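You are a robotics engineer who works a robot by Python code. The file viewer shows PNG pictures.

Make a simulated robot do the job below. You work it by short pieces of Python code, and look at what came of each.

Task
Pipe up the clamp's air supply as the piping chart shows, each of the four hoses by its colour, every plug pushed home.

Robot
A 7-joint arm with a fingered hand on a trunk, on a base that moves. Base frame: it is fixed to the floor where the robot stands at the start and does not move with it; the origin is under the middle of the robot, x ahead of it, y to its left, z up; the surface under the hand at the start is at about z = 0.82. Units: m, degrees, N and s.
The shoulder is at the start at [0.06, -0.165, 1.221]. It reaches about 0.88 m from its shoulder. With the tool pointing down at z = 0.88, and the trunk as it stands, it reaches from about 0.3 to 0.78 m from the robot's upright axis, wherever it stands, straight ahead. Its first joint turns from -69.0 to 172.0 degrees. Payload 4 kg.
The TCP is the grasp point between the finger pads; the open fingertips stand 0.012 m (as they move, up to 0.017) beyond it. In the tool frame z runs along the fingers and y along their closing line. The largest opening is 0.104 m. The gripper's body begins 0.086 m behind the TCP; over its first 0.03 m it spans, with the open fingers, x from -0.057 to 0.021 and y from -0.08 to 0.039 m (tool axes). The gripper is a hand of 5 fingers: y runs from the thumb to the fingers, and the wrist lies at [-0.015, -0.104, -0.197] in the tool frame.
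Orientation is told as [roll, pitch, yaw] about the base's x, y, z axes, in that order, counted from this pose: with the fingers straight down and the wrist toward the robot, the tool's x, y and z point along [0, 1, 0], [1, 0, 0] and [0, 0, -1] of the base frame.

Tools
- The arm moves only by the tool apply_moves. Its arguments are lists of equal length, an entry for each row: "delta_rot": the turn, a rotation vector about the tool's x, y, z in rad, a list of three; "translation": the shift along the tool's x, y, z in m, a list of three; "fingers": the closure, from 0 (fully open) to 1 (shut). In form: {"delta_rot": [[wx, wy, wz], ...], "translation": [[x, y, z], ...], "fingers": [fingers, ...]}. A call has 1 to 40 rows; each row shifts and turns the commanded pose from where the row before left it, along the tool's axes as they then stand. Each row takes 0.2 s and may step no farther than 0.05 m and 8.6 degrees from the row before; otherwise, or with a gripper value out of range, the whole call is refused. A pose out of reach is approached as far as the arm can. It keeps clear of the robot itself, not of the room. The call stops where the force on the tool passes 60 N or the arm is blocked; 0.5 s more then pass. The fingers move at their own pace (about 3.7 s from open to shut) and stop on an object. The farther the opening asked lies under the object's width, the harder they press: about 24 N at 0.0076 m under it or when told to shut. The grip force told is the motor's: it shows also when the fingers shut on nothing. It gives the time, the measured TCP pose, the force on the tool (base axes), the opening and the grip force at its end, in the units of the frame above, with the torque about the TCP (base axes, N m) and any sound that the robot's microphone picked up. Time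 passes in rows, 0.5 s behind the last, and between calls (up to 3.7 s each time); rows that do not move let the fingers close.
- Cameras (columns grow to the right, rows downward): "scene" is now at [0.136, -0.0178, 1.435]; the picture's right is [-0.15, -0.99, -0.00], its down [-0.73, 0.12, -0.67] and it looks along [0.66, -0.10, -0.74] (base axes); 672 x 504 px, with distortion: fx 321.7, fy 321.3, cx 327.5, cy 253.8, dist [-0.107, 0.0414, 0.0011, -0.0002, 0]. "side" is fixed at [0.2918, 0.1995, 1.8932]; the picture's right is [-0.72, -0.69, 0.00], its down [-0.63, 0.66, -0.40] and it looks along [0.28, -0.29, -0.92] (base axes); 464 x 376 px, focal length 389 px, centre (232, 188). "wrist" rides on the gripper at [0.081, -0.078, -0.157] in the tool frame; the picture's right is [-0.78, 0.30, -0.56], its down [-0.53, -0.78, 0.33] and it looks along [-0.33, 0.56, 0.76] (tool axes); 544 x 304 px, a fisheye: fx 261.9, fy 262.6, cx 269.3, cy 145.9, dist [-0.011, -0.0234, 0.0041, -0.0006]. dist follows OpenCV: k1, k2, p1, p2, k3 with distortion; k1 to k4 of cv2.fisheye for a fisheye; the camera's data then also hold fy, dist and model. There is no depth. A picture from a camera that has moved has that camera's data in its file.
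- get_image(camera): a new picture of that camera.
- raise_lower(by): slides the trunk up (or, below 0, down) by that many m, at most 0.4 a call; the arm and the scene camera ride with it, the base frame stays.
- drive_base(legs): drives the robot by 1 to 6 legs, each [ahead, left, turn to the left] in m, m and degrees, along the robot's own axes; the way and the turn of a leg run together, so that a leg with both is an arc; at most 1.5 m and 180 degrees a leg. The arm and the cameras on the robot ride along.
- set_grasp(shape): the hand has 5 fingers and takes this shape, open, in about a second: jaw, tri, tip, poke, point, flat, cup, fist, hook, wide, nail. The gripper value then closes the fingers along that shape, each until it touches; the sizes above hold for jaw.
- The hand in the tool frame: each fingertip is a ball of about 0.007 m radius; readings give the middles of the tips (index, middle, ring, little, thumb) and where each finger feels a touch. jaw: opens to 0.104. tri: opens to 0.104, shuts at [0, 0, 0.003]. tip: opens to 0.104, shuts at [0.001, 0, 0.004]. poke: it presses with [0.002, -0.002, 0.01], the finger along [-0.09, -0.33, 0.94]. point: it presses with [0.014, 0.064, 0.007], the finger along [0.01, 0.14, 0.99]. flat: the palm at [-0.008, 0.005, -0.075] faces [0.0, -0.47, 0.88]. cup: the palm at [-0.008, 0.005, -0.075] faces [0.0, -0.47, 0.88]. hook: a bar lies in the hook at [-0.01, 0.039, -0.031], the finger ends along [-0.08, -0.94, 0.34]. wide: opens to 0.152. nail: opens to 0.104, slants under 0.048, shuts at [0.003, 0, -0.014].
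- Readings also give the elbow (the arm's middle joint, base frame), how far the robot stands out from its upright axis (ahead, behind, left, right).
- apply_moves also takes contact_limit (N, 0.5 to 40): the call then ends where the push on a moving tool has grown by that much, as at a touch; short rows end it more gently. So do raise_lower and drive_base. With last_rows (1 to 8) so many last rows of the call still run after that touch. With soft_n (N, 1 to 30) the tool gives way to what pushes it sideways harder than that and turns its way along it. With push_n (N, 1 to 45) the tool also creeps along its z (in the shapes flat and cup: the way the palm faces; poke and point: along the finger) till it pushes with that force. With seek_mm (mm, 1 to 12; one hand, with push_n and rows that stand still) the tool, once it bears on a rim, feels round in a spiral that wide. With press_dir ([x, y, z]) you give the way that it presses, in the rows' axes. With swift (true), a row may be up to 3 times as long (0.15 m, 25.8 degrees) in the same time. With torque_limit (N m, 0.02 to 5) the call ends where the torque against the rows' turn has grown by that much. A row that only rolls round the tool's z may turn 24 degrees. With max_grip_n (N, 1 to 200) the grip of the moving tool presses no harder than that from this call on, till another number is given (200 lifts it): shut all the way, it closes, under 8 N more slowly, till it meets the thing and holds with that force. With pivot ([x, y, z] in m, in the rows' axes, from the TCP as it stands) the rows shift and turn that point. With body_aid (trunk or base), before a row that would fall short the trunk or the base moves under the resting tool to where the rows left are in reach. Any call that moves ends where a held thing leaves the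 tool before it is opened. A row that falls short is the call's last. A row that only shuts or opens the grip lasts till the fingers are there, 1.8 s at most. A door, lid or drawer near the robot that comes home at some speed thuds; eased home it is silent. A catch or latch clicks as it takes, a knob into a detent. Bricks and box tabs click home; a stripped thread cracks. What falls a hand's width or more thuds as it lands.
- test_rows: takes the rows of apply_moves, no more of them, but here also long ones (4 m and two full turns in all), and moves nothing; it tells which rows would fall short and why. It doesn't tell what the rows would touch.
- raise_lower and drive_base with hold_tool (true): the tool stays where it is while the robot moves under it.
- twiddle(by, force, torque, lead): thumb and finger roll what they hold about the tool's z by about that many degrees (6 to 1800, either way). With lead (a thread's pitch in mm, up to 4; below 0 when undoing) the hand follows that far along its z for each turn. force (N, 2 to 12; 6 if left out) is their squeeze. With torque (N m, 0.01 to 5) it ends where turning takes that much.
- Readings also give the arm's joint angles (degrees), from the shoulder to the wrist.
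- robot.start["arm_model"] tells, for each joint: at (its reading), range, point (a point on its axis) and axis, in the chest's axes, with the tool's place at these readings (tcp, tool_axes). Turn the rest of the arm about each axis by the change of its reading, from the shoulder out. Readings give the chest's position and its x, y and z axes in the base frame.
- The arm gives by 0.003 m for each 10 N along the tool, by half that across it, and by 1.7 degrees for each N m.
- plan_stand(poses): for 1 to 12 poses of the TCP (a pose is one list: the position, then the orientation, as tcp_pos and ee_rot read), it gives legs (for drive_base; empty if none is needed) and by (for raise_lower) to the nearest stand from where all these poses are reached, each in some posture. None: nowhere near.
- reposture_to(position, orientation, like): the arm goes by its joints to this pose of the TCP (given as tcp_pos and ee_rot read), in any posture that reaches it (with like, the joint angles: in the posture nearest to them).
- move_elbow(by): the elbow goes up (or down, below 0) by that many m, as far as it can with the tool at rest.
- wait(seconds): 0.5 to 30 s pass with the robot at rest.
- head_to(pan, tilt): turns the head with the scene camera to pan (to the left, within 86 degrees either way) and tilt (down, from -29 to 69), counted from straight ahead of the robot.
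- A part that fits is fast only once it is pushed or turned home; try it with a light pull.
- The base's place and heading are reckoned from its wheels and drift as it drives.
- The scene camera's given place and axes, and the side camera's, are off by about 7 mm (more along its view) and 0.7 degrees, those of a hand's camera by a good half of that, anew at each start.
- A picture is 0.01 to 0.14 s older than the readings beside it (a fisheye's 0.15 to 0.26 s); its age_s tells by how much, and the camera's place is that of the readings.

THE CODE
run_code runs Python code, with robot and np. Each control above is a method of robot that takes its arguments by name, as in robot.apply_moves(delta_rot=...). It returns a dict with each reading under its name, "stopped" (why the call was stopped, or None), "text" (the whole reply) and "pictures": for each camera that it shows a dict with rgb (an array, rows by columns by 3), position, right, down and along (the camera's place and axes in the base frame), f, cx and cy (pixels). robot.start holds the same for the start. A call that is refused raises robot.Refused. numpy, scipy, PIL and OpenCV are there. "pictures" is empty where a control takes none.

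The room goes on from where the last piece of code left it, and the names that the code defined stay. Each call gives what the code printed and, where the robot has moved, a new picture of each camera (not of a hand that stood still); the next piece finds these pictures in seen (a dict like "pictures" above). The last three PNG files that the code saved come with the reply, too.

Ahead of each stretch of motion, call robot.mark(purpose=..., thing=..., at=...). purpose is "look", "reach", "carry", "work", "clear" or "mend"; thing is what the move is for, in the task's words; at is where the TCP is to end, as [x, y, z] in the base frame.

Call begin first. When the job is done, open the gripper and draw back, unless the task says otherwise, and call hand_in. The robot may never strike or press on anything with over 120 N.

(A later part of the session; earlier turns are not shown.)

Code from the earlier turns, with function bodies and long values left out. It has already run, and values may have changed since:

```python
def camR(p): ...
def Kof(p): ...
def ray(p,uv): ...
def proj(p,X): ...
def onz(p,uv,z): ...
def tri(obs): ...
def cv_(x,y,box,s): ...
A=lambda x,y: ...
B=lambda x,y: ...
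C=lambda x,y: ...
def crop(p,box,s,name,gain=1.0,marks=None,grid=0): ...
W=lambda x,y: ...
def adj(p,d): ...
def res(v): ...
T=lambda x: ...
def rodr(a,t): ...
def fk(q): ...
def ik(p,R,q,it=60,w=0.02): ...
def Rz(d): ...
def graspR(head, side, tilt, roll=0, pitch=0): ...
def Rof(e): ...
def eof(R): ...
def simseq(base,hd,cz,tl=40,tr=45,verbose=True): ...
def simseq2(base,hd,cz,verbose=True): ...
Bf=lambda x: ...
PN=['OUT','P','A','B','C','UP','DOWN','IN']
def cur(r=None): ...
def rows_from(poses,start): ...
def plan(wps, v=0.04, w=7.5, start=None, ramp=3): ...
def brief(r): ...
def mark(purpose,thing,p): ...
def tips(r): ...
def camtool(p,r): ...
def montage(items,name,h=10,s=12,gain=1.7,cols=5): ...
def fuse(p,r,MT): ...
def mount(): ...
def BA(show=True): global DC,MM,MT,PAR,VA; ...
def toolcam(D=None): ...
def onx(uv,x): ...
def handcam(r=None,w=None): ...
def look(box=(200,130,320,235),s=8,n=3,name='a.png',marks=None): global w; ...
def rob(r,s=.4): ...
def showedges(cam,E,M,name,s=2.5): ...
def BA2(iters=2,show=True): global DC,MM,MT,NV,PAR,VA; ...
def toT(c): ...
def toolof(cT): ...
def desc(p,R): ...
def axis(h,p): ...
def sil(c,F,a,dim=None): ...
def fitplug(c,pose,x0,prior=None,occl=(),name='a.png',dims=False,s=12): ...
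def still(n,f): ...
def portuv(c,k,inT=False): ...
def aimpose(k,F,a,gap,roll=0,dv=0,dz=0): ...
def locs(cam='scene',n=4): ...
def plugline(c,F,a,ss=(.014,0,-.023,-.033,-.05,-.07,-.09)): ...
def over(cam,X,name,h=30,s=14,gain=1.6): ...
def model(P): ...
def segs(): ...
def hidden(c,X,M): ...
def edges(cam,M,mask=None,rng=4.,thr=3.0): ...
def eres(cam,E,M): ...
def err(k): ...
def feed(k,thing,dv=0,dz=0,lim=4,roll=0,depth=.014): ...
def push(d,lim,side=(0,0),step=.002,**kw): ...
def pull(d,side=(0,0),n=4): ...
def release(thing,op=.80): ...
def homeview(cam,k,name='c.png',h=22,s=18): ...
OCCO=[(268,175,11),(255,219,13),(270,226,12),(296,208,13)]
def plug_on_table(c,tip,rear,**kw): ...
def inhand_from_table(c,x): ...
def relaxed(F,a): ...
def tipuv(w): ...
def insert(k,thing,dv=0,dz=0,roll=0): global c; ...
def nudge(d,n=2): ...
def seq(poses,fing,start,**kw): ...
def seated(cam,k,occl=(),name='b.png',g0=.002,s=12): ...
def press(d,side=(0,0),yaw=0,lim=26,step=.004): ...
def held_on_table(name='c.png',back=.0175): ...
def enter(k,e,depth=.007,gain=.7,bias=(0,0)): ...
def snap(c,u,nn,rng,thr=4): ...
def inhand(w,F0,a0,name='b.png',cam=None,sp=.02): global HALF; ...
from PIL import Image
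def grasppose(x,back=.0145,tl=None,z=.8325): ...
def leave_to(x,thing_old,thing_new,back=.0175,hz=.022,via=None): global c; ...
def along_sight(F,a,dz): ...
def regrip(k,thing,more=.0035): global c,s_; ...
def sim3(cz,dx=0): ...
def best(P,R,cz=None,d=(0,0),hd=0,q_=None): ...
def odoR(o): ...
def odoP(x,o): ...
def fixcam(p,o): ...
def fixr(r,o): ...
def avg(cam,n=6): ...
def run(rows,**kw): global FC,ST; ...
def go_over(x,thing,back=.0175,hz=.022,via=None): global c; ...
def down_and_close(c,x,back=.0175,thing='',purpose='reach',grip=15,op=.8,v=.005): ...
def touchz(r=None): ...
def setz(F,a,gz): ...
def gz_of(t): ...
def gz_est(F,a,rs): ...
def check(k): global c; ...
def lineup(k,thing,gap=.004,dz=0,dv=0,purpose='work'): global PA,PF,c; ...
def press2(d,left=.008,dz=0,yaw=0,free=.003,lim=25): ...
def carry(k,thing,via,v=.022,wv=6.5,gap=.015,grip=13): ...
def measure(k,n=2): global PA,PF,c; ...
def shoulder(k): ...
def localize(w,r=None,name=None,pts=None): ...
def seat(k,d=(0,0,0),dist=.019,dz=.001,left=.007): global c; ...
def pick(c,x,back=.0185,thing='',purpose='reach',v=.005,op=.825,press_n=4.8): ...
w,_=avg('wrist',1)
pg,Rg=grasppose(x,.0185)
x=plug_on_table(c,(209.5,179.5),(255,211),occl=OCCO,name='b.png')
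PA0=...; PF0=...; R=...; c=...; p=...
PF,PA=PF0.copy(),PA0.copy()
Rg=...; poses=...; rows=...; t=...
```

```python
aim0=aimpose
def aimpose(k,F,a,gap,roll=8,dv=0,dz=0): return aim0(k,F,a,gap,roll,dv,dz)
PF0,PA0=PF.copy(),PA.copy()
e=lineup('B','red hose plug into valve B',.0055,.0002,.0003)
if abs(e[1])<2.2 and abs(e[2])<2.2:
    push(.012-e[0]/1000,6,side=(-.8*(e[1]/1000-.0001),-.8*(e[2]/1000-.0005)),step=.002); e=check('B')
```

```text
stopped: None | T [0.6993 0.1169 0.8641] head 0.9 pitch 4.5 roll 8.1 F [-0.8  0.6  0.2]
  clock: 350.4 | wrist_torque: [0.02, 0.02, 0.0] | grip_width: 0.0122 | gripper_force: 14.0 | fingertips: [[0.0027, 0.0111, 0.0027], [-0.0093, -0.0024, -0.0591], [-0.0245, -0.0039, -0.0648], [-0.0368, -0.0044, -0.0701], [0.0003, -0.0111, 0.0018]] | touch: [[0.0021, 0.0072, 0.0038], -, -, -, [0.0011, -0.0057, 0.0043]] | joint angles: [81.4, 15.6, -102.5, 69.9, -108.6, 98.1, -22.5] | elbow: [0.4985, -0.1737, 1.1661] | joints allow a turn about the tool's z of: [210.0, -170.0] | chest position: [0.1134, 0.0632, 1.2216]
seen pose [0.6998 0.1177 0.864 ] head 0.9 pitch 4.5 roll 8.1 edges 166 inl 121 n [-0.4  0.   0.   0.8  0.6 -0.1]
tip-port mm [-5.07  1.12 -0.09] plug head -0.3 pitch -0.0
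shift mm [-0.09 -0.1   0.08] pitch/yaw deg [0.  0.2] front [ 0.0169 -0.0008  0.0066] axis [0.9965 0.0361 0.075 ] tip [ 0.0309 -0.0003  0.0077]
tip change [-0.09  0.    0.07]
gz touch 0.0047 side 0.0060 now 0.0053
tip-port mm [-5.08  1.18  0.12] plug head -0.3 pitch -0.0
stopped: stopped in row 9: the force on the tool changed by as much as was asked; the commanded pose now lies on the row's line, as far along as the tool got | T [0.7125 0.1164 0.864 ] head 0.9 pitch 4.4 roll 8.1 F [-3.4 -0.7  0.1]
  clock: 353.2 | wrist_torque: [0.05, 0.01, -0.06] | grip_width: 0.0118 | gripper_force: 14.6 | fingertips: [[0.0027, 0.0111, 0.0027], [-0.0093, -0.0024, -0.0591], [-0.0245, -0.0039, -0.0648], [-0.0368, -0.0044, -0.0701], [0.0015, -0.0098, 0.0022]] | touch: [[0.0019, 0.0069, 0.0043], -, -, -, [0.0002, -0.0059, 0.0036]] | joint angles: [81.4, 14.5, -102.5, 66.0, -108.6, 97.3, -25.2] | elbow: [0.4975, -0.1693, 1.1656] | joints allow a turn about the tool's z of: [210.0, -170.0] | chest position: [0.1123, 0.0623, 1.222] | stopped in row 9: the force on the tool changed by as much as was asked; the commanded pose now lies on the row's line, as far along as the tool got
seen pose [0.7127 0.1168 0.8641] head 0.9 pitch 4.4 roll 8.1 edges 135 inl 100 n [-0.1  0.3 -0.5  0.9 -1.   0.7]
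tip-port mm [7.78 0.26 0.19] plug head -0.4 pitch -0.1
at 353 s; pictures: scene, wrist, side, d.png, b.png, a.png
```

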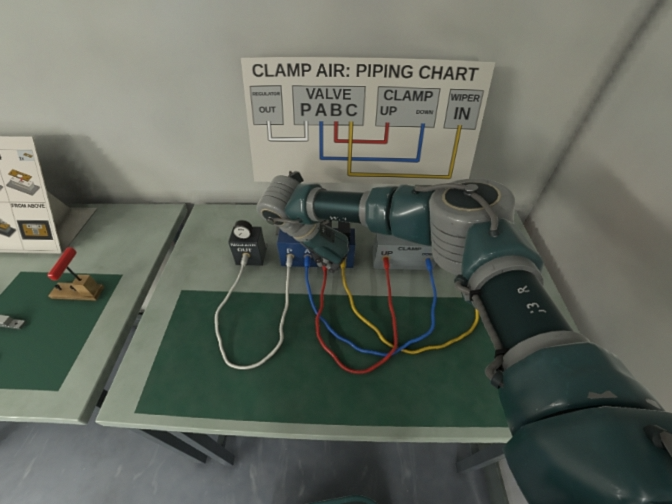

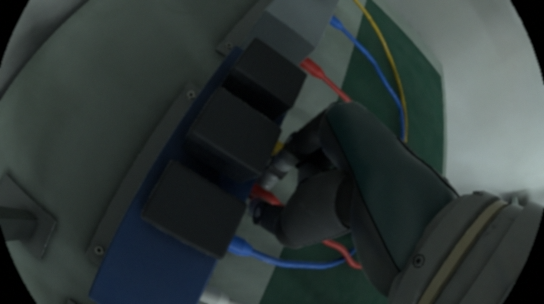

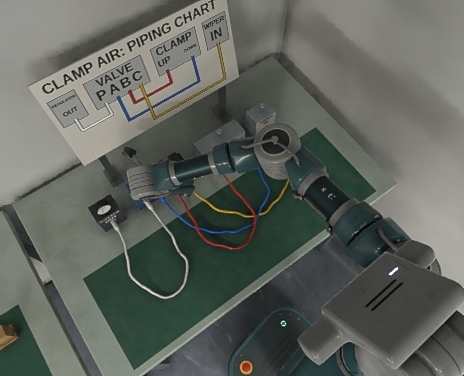

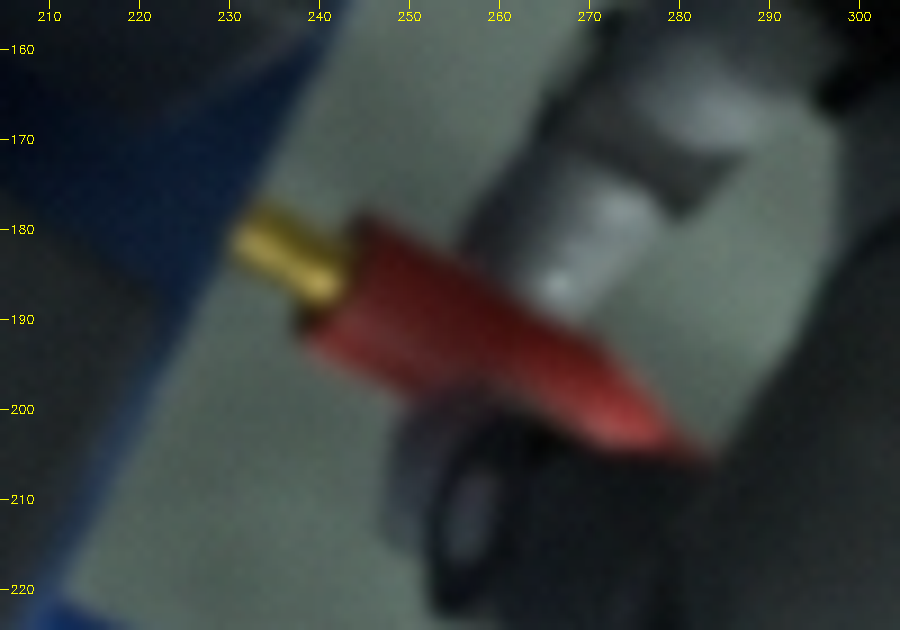

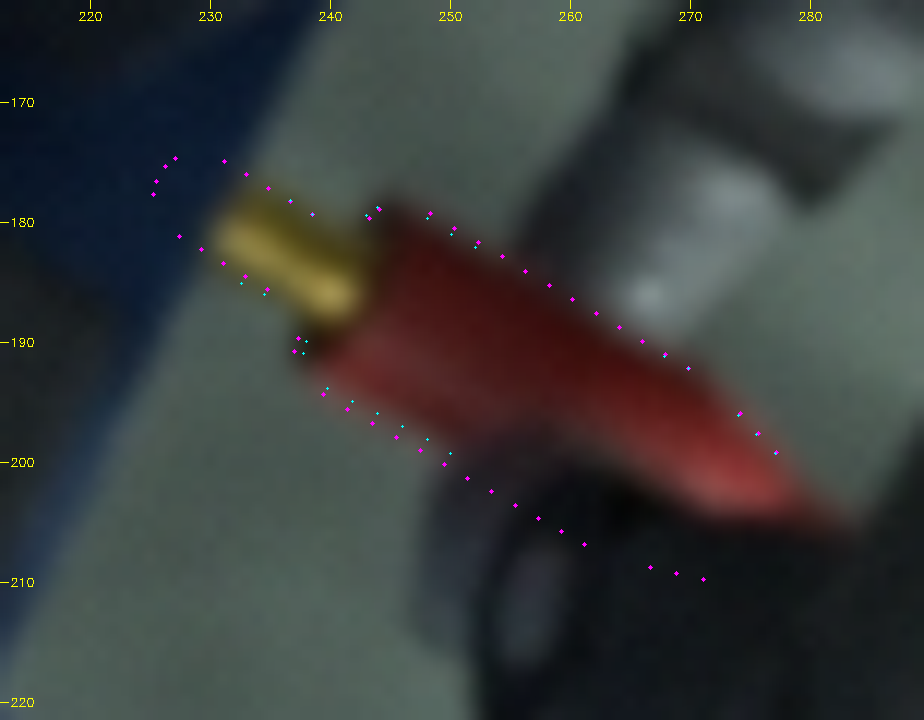

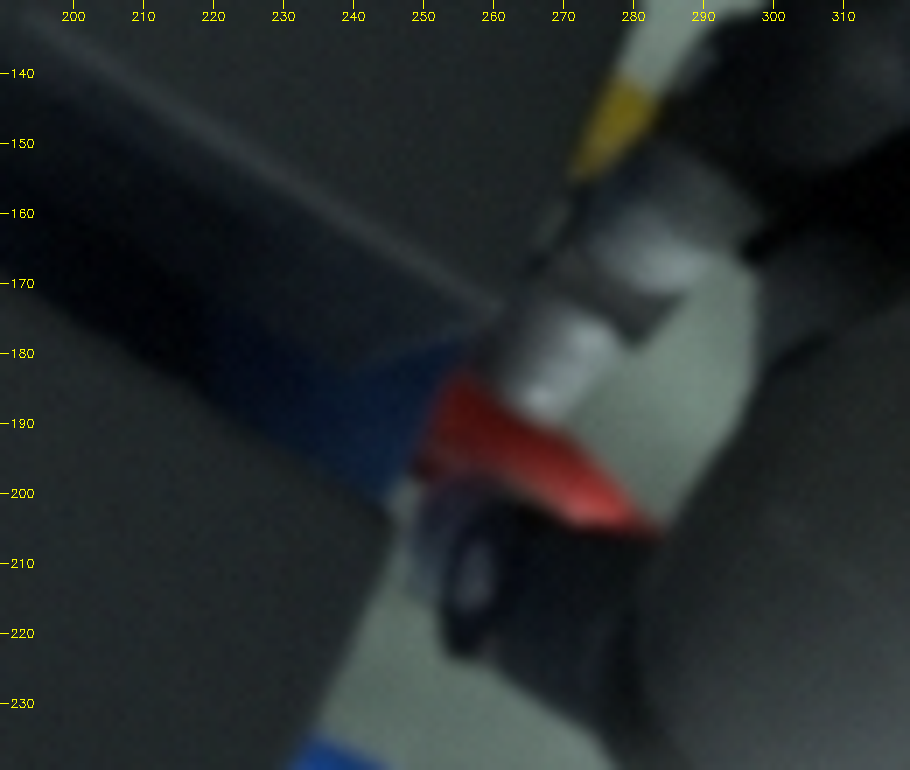

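```python
def shoulder(k): return np.array([T(MM[k])[0]-.0308,T(MM[k])[1]-.0020,T(MM[k])[2]+.0018]),graspR(-8,1,5.5,3)
regrip('B','red hose plug into valve B',more=.0028)
print('by reading',(shoulder('B')[0]-cur()[0])*1000)
```

```text
stopped: None | T [0.7048 0.1178 0.8609] head -8.0 pitch 5.6 roll 3.2 F [-0.4 -0.2  0.6]
  clock: 355.7 | wrist_torque: [-0.01, 0.0, -0.03] | grip_width: 0.0197 | gripper_force: 0.1 | fingertips: [[-0.0005, 0.0152, 0.0039], [-0.0083, -0.0038, -0.0486], [-0.0254, -0.0075, -0.0555], [-0.0345, -0.008, -0.0618], [-0.0001, -0.0171, 0.0031]] | joint angles: [80.3, 10.1, -103.0, 60.5, -107.3, 102.9, -17.5] | elbow: [0.5039, -0.1411, 1.1577] | joints allow a turn about the tool's z of: [200.0, -160.0] | chest position: [0.1127, 0.0616, 1.2216]
seen pose [0.7041 0.1174 0.8615] head -7.7 pitch 5.5 roll 3.1 edges 150 inl 95 n [ 0.4  0.4 -0.4  2.2 -0.7 -4.9]
to go [ 1.4 -0.9 -0.7]
by reading [ 0.782  -1.2657 -0.0394]
at 356 s; pictures: scene, wrist, side, a.png, b.png
```

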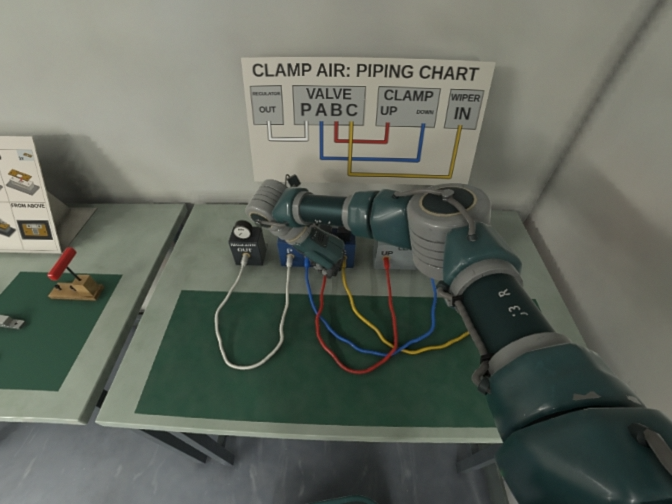

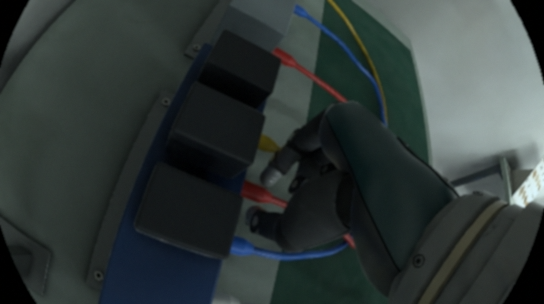

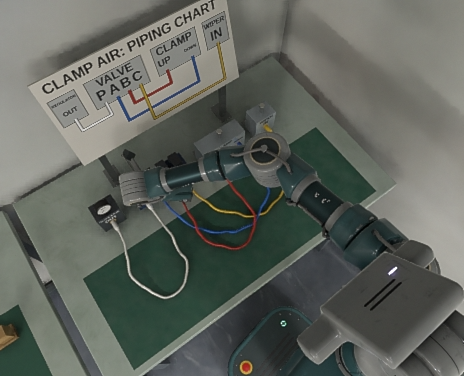

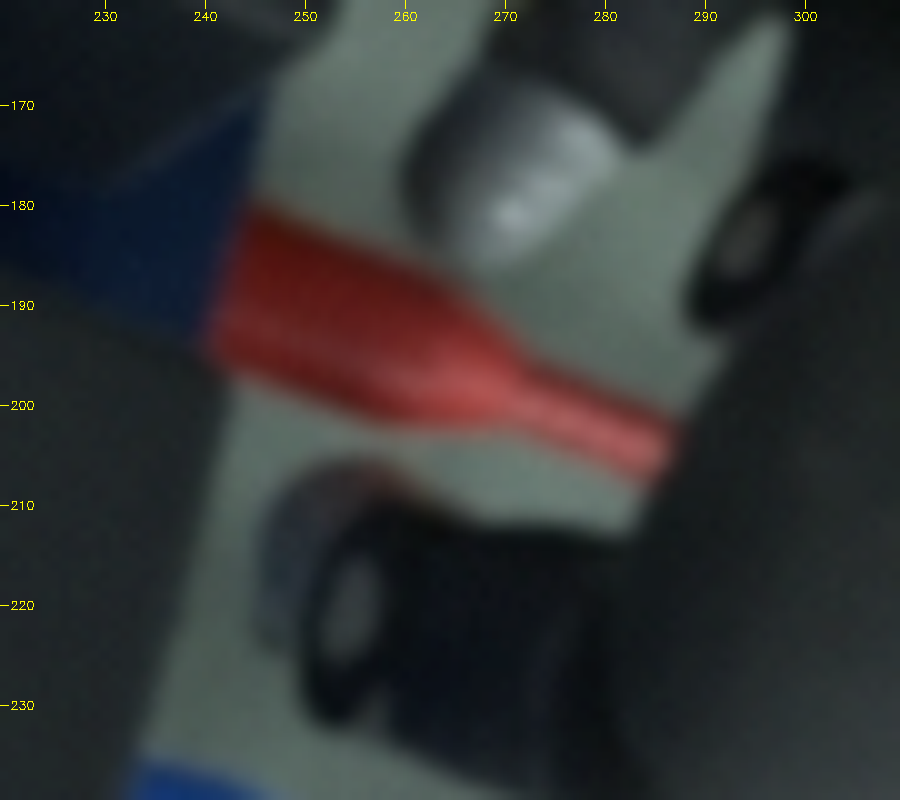

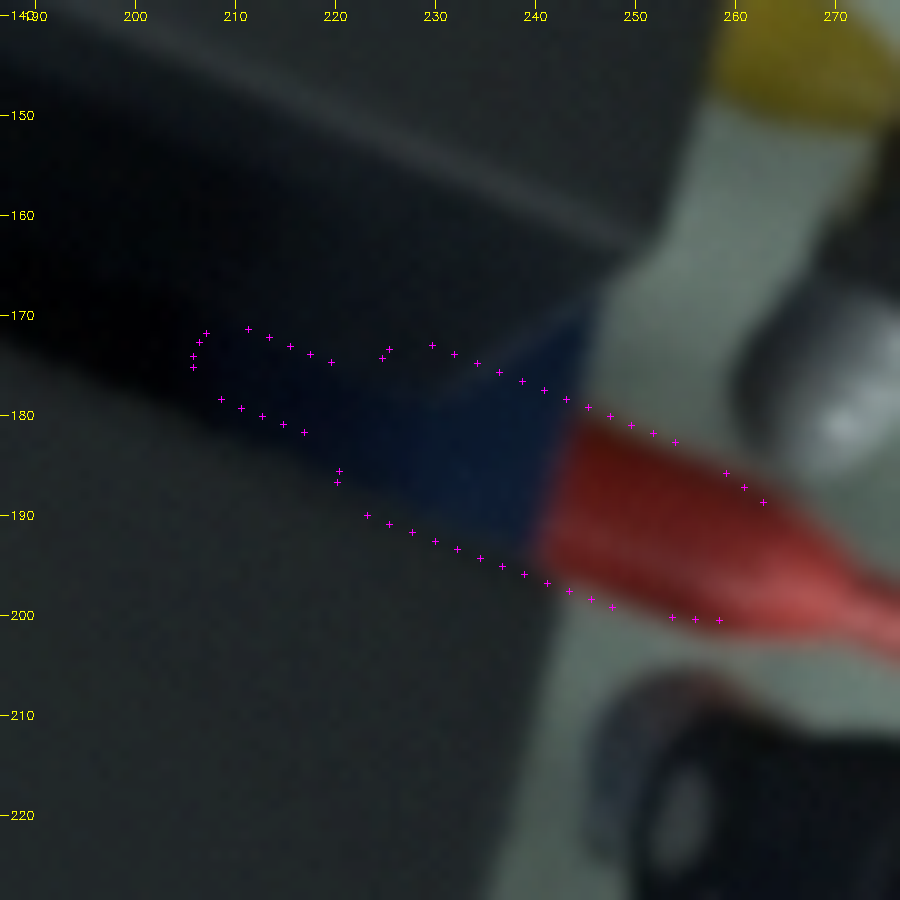

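```python
def seat(k,dist=.018,dz=-.0005,left=.006):
    global c
    p,R=cur(); run(still(1,1.),max_grip_n=200)
    r=seq([(p+[dist*t,left*t,dz*t],R) for t in np.arange(1,6)/5],[1.]*5,(p,R),contact_limit=25); ok='snap' in r['text']
    if ok:
        Fu=-T(r['contact_force'])[0]; back=.00048*Fu+.005
        seq([(p+[-back*t,-(left-.001)*t,-dz*t],R) for t in (.25,.5,.75,1.)],[1.]*4,(p,R))
    look((220,160,310,240),10,n=1); c=localize(w); homeview(c,k,'b.png',h=45,s=10); return ok
ok=seat('B'); print(ok)
```

```text
stopped: None | T [0.7045 0.1178 0.8609] head -8.0 pitch 5.6 roll 3.2 F [-1.1  0.8 -0.3]
  clock: 357.3 | mean force: [-0.41, 0.34, 0.18] | wrist_torque: [-0.03, 0.01, -0.04] | grip_width: 0.0073 | gripper_force: 23.9 | fingertips: [[0.0006, 0.0115, 0.0045], [-0.0081, -0.0028, -0.0544], [-0.0251, -0.0061, -0.0615], [-0.0366, -0.0075, -0.0666], [0.0005, -0.0101, 0.0028]] | touch: [[0.0021, 0.0064, 0.0035], -, -, -, [0.0005, -0.005, 0.0018]] | joint angles: [80.3, 10.1, -103.1, 60.5, -107.3, 102.9, -17.6] | elbow: [0.5039, -0.1411, 1.1577] | joints allow a turn about the tool's z of: [200.0, -160.0] | chest position: [0.1125, 0.0617, 1.2216]
stopped: None | T [0.7175 0.1213 0.8596] head -8.1 pitch 4.9 roll 3.0 F [-16.9  -3.4  -0.9]
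  clock: 358.8 | wrist_torque: [0.07, 0.03, -0.18] | grip_width: 0.0079 | gripper_force: 24.0 | fingertips: [[0.0001, 0.013, 0.0044], [-0.0079, -0.0024, -0.0582], [-0.0257, -0.004, -0.0662], [-0.0371, -0.0051, -0.0703], [-0.0047, -0.0074, 0.0013]] | touch: [[-0.0004, 0.0097, 0.0021], -, -, -, [-0.0048, -0.0017, 0.001]] | joint angles: [79.8, 6.7, -103.2, 52.4, -107.1, 102.0, -22.1] | elbow: [0.5009, -0.1188, 1.157] | joints allow a turn about the tool's z of: [40.0, -150.0] | chest position: [0.1087, 0.0621, 1.2204] | heard: snap
stopped: None | T [0.7131 0.1184 0.8603] head -7.9 pitch 5.7 roll 3.2 F [ 4.6  2.2 -0.3]
  clock: 360.1 | wrist_torque: [0.04, -0.01, 0.11] | grip_width: 0.0074 | gripper_force: 24.2 | fingertips: [[0.0002, 0.0101, 0.0038], [-0.0079, -0.0024, -0.0582], [-0.0257, -0.004, -0.0662], [-0.0371, -0.0051, -0.0703], [-0.0005, -0.01, 0.0023]] | touch: [[0.0007, 0.007, 0.0026], -, -, -, [-0.0004, -0.0054, 0.0017]] | joint angles: [80.4, 9.4, -103.1, 58.4, -107.4, 102.4, -18.9] | elbow: [0.5039, -0.1375, 1.1608] | joints allow a turn about the tool's z of: [200.0, -150.0] | chest position: [0.1154, 0.0616, 1.2216]
seen pose [0.713  0.1194 0.8602] head -7.9 pitch 5.7 roll 3.2 edges 144 inl 117 n [-0.3  0.7 -0.4 -0.1 -0.7  0.8]
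True
at 360 s; pictures: scene, wrist, side, a.png, b.png
```

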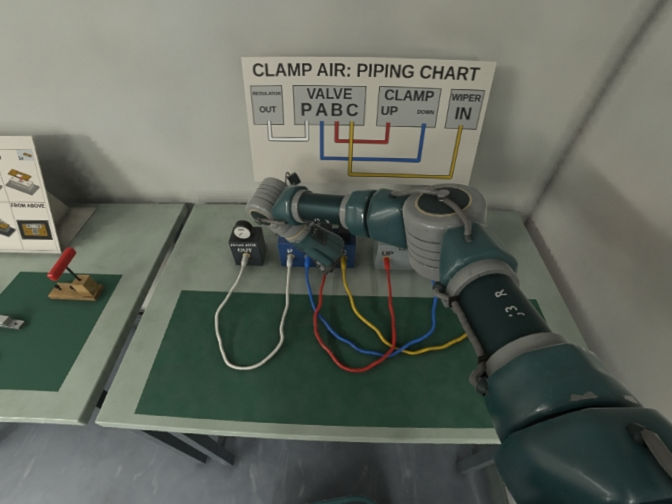

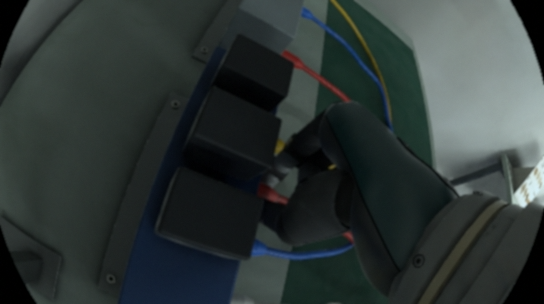

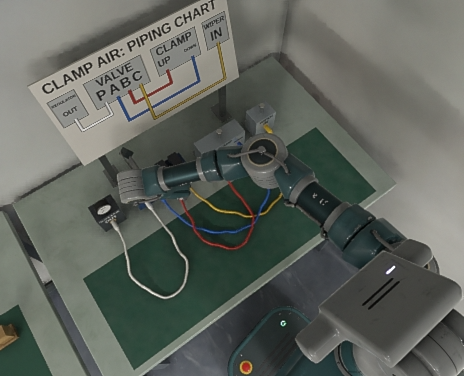

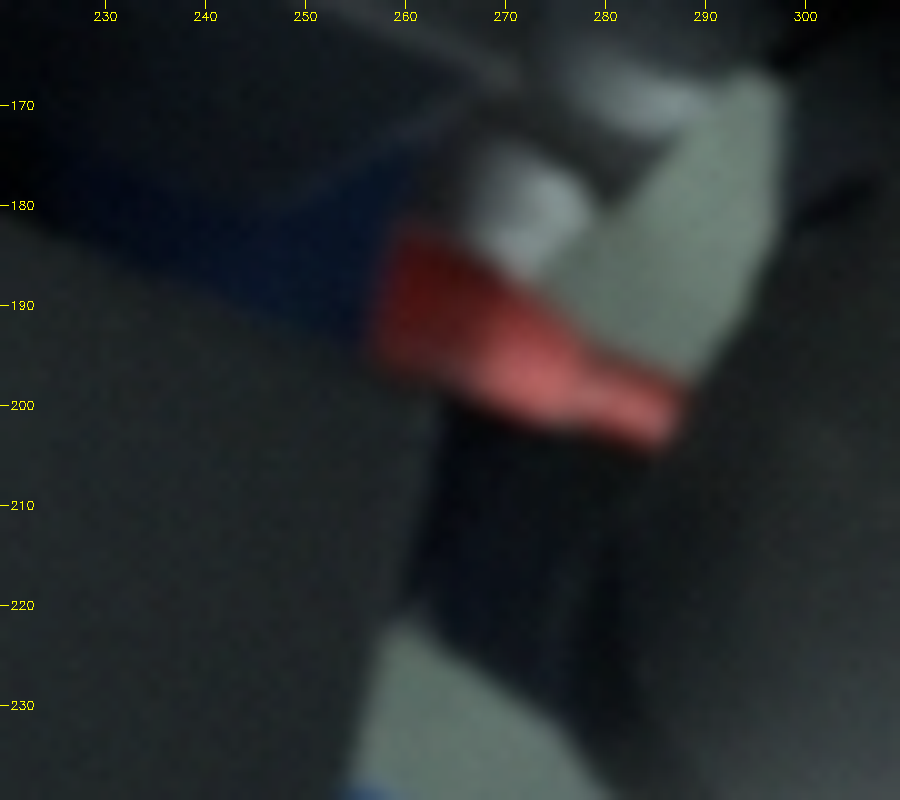

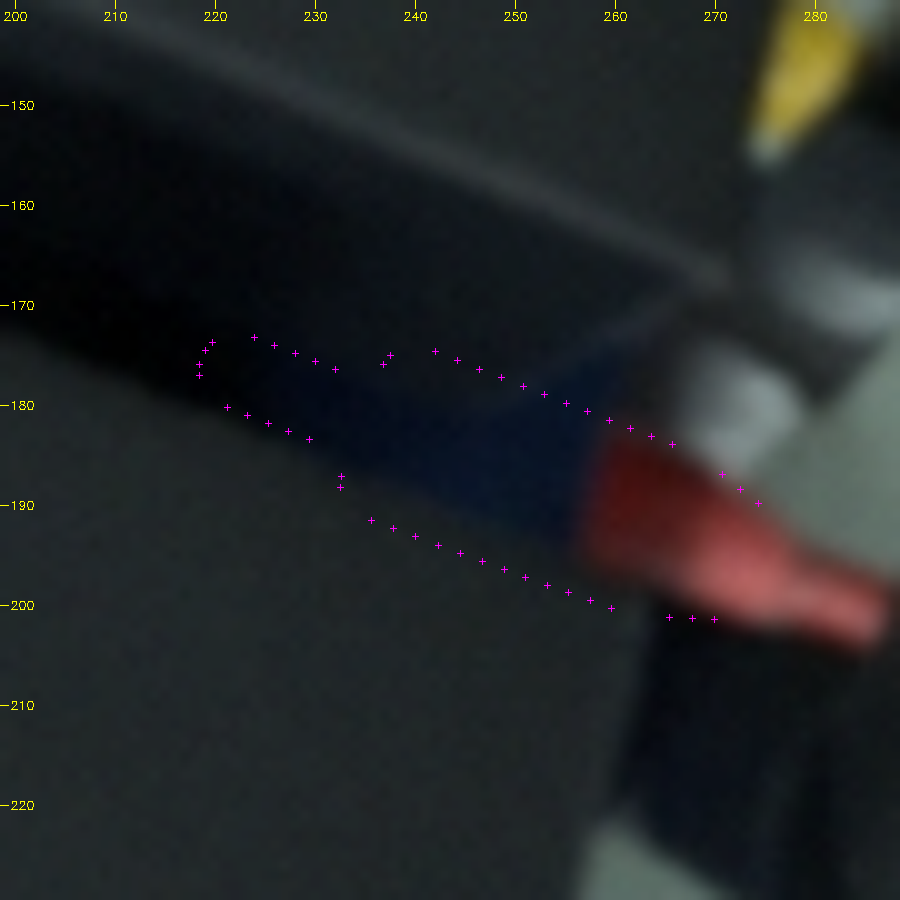

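```python
p,R=toolof(c); pe=np.array([.54,.15,.97])
rows,poses=plan([(p+[-.006,0,.024],R,.8),(p+[-.05,.004,.06],graspR(0,1,5,2),.7),(pe,graspR(35,1,8,0),.3)],v=.028,w=6,start=(p,R),ramp=3)
rows['fingers']=[min(f,.8) for f in rows['fingers']]
t=robot.test_rows(**rows)['text']; print(len(poses),t.split('\n')[0])
release('red hose plug in valve B'); mark('clear','the piped-up hoses',pe); run(rows)
w,_=avg('wrist',3); c=localize(w); s_=locs(n=4); sd=locs('side',3)
im=[homeview(c,k,None,h=24,s=7) for k in PN]; Image.fromarray(np.vstack([np.hstack(im[:4]),np.hstack(im[4:])])).save('a.png')
im=[homeview(s_,k,None,h=14,s=12) for k in PN]; Image.fromarray(np.vstack([np.hstack(im[:4]),np.hstack(im[4:])])).save('b.png')
crop(s_,(200,45,510,385),3.4,'c.png',1.1); print(PN)
```

```text
11 every row is in reach
stopped: None | T [0.7131 0.1172 0.8608] head -7.8 pitch 5.5 roll 3.4 F [-0.2  0.9  0.5]
  clock: 362.1 | mean force: [0.67, 0.48, -0.61] | wrist_torque: [0.0, 0.0, 0.0] | grip_width: 0.022 | gripper_force: 0.0 | fingertips: [[0.0004, 0.0178, 0.004], [-0.0092, -0.0042, -0.0491], [-0.0247, -0.0057, -0.0574], [-0.0368, -0.0068, -0.064], [-0.0002, -0.0188, 0.0028]] | joint angles: [80.3, 9.3, -103.1, 58.1, -107.3, 102.3, -19.2] | elbow: [0.5019, -0.1374, 1.1609] | joints allow a turn about the tool's z of: [200.0, -150.0] | chest position: [0.112, 0.063, 1.2214]
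stopped: None | T [0.5361 0.1463 0.9737] head 35.1 pitch 7.7 roll 0.1 F [-0.3  0.4 -0.5]
  clock: 364.8 | wrist_torque: [-0.01, -0.06, 0.01] | grip_width: 0.0724 | gripper_force: 0.1 | fingertips: [[0.0003, 0.0432, 0.0036], [-0.0085, -0.0048, -0.0469], [-0.0252, -0.0071, -0.0547], [-0.0375, -0.0073, -0.0621], [0.0005, -0.0455, 0.0032]] | joint angles: [105.1, 14.4, -114.2, 117.2, -101.6, 99.8, -11.2] | elbow: [0.4934, -0.1666, 1.2997] | joints allow a turn about the tool's z of: [210.0, -130.0] | chest position: [0.1127, 0.062, 1.2209]
seen pose [0.5357 0.1474 0.9741] head 35.0 pitch 7.8 roll 0.1 edges 326 inl 288 n [ 0.3 -0.2 -0.6  0.2  0.1  1.6]
['OUT', 'P', 'A', 'B', 'C', 'UP', 'DOWN', 'IN']
at 365 s; pictures: scene, wrist, side, a.png, b.png, c.png
```

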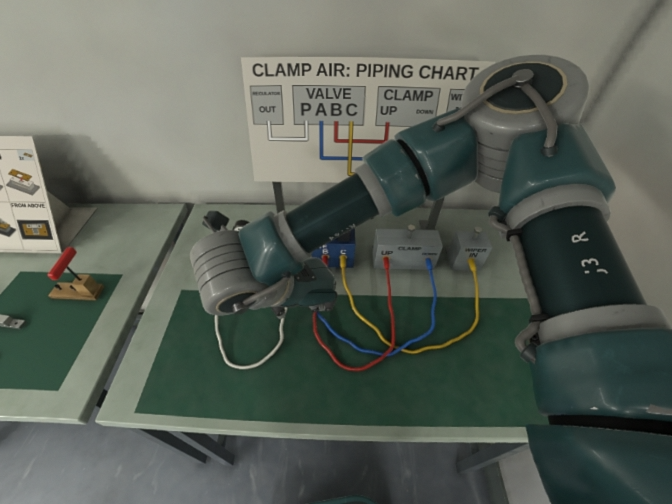

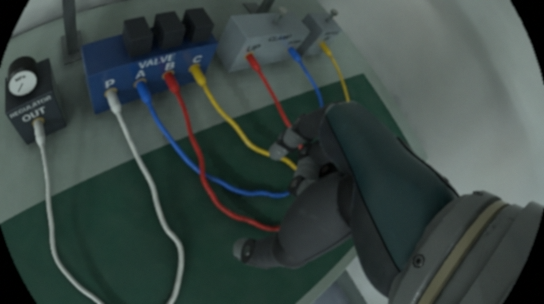

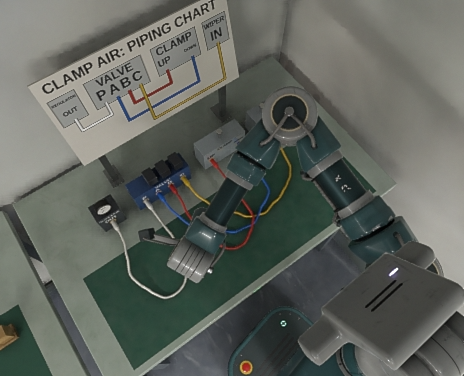

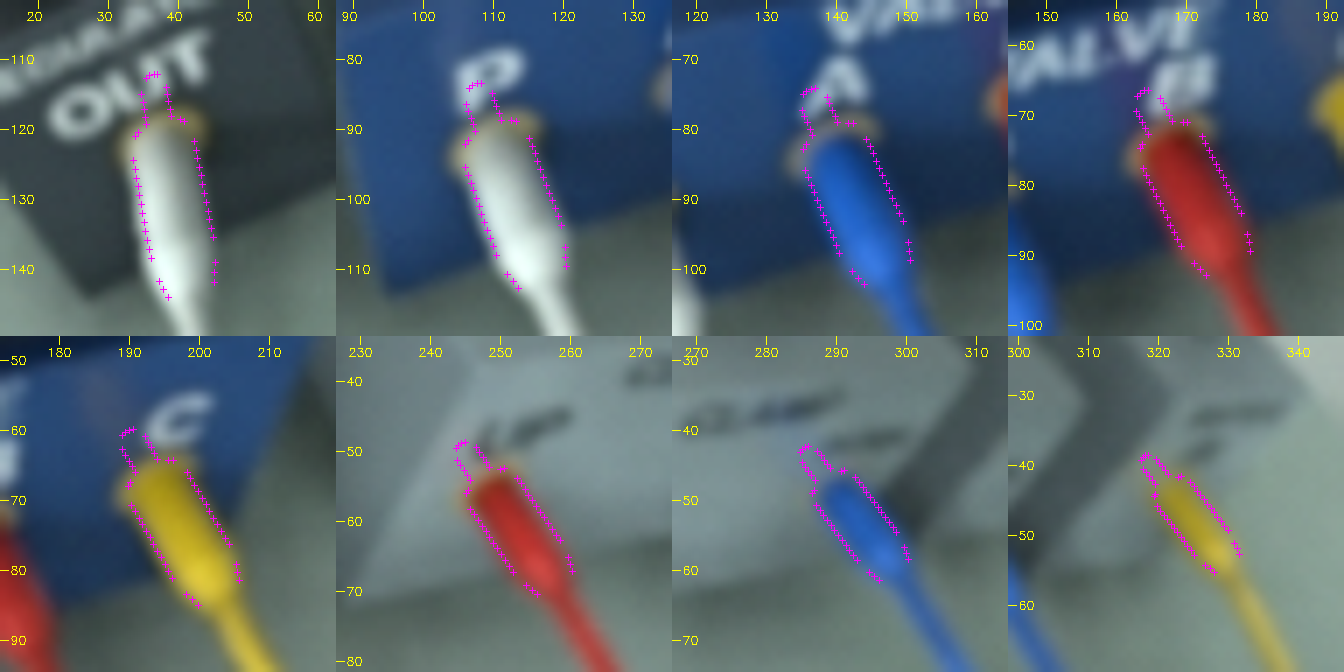

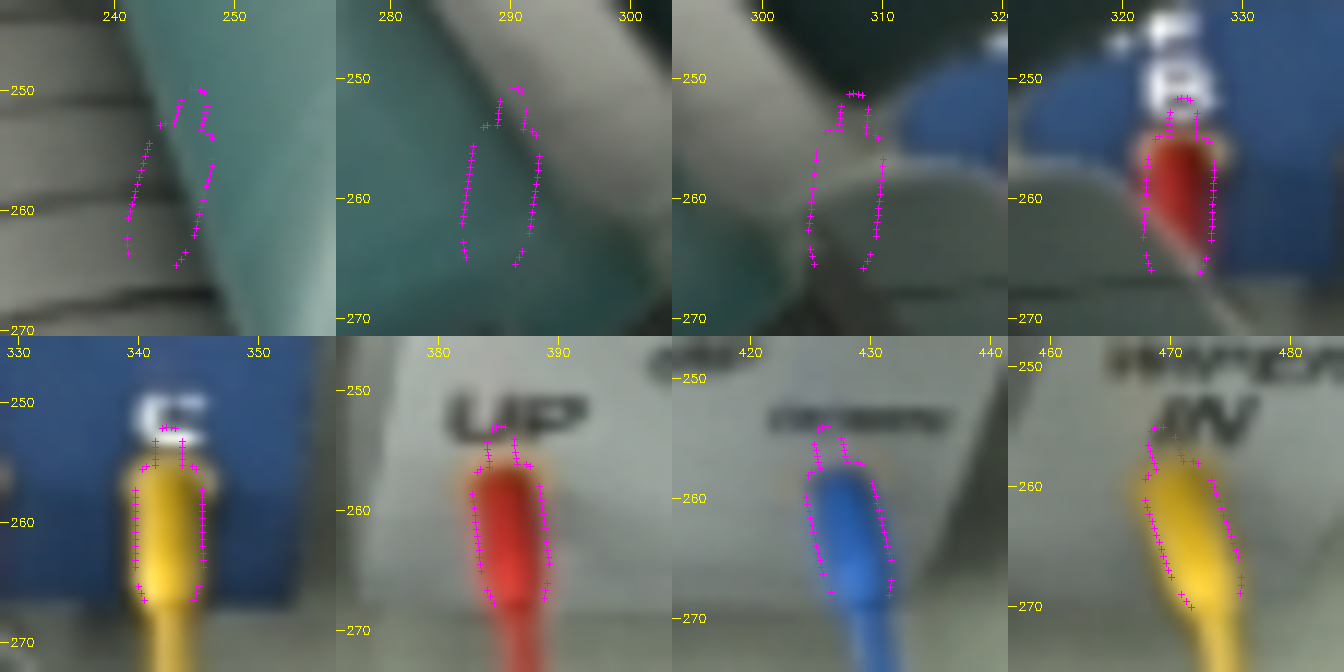

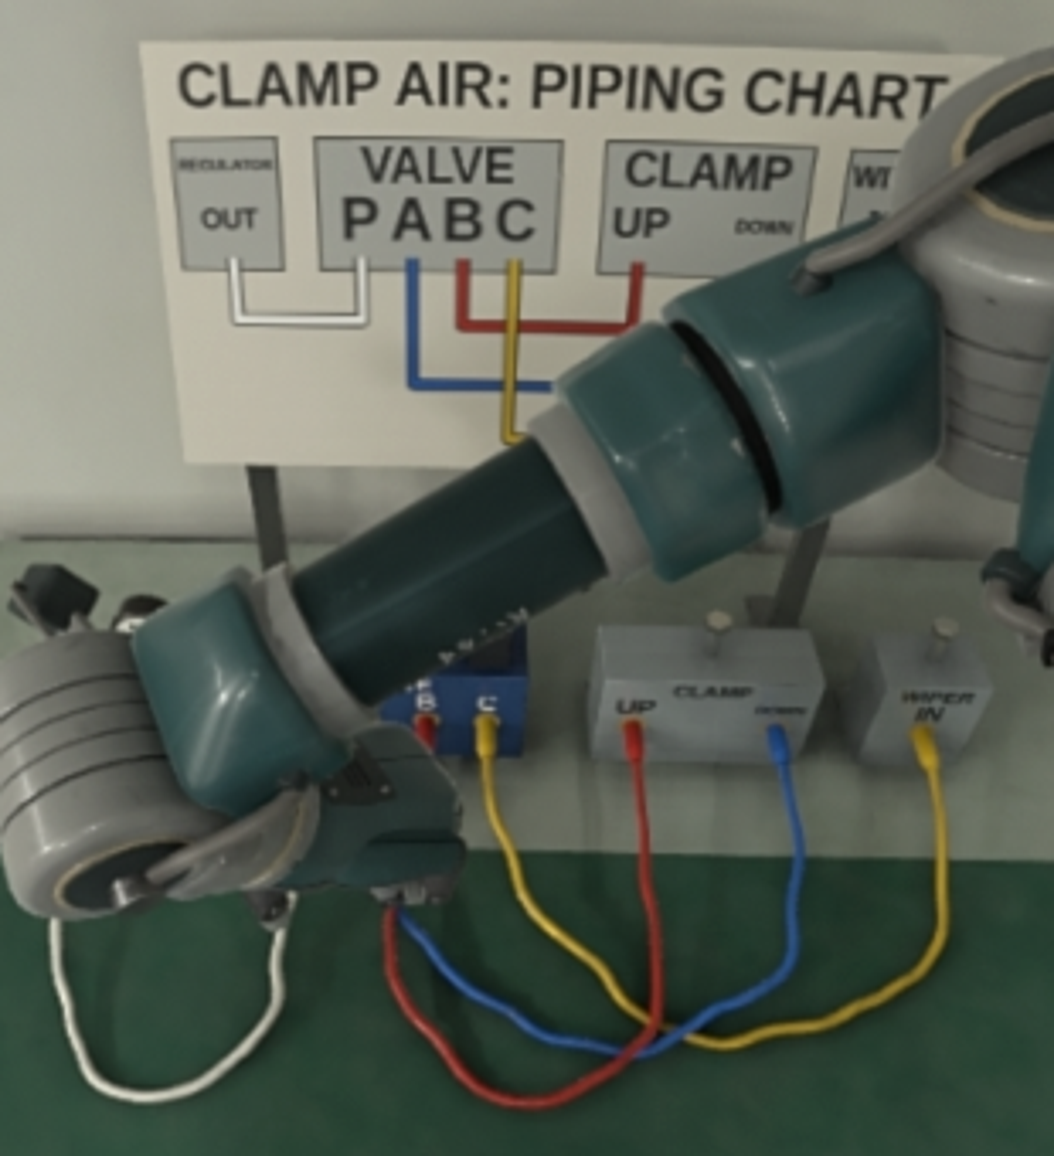

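Request:
hand_in()

```text
Handed in.
```

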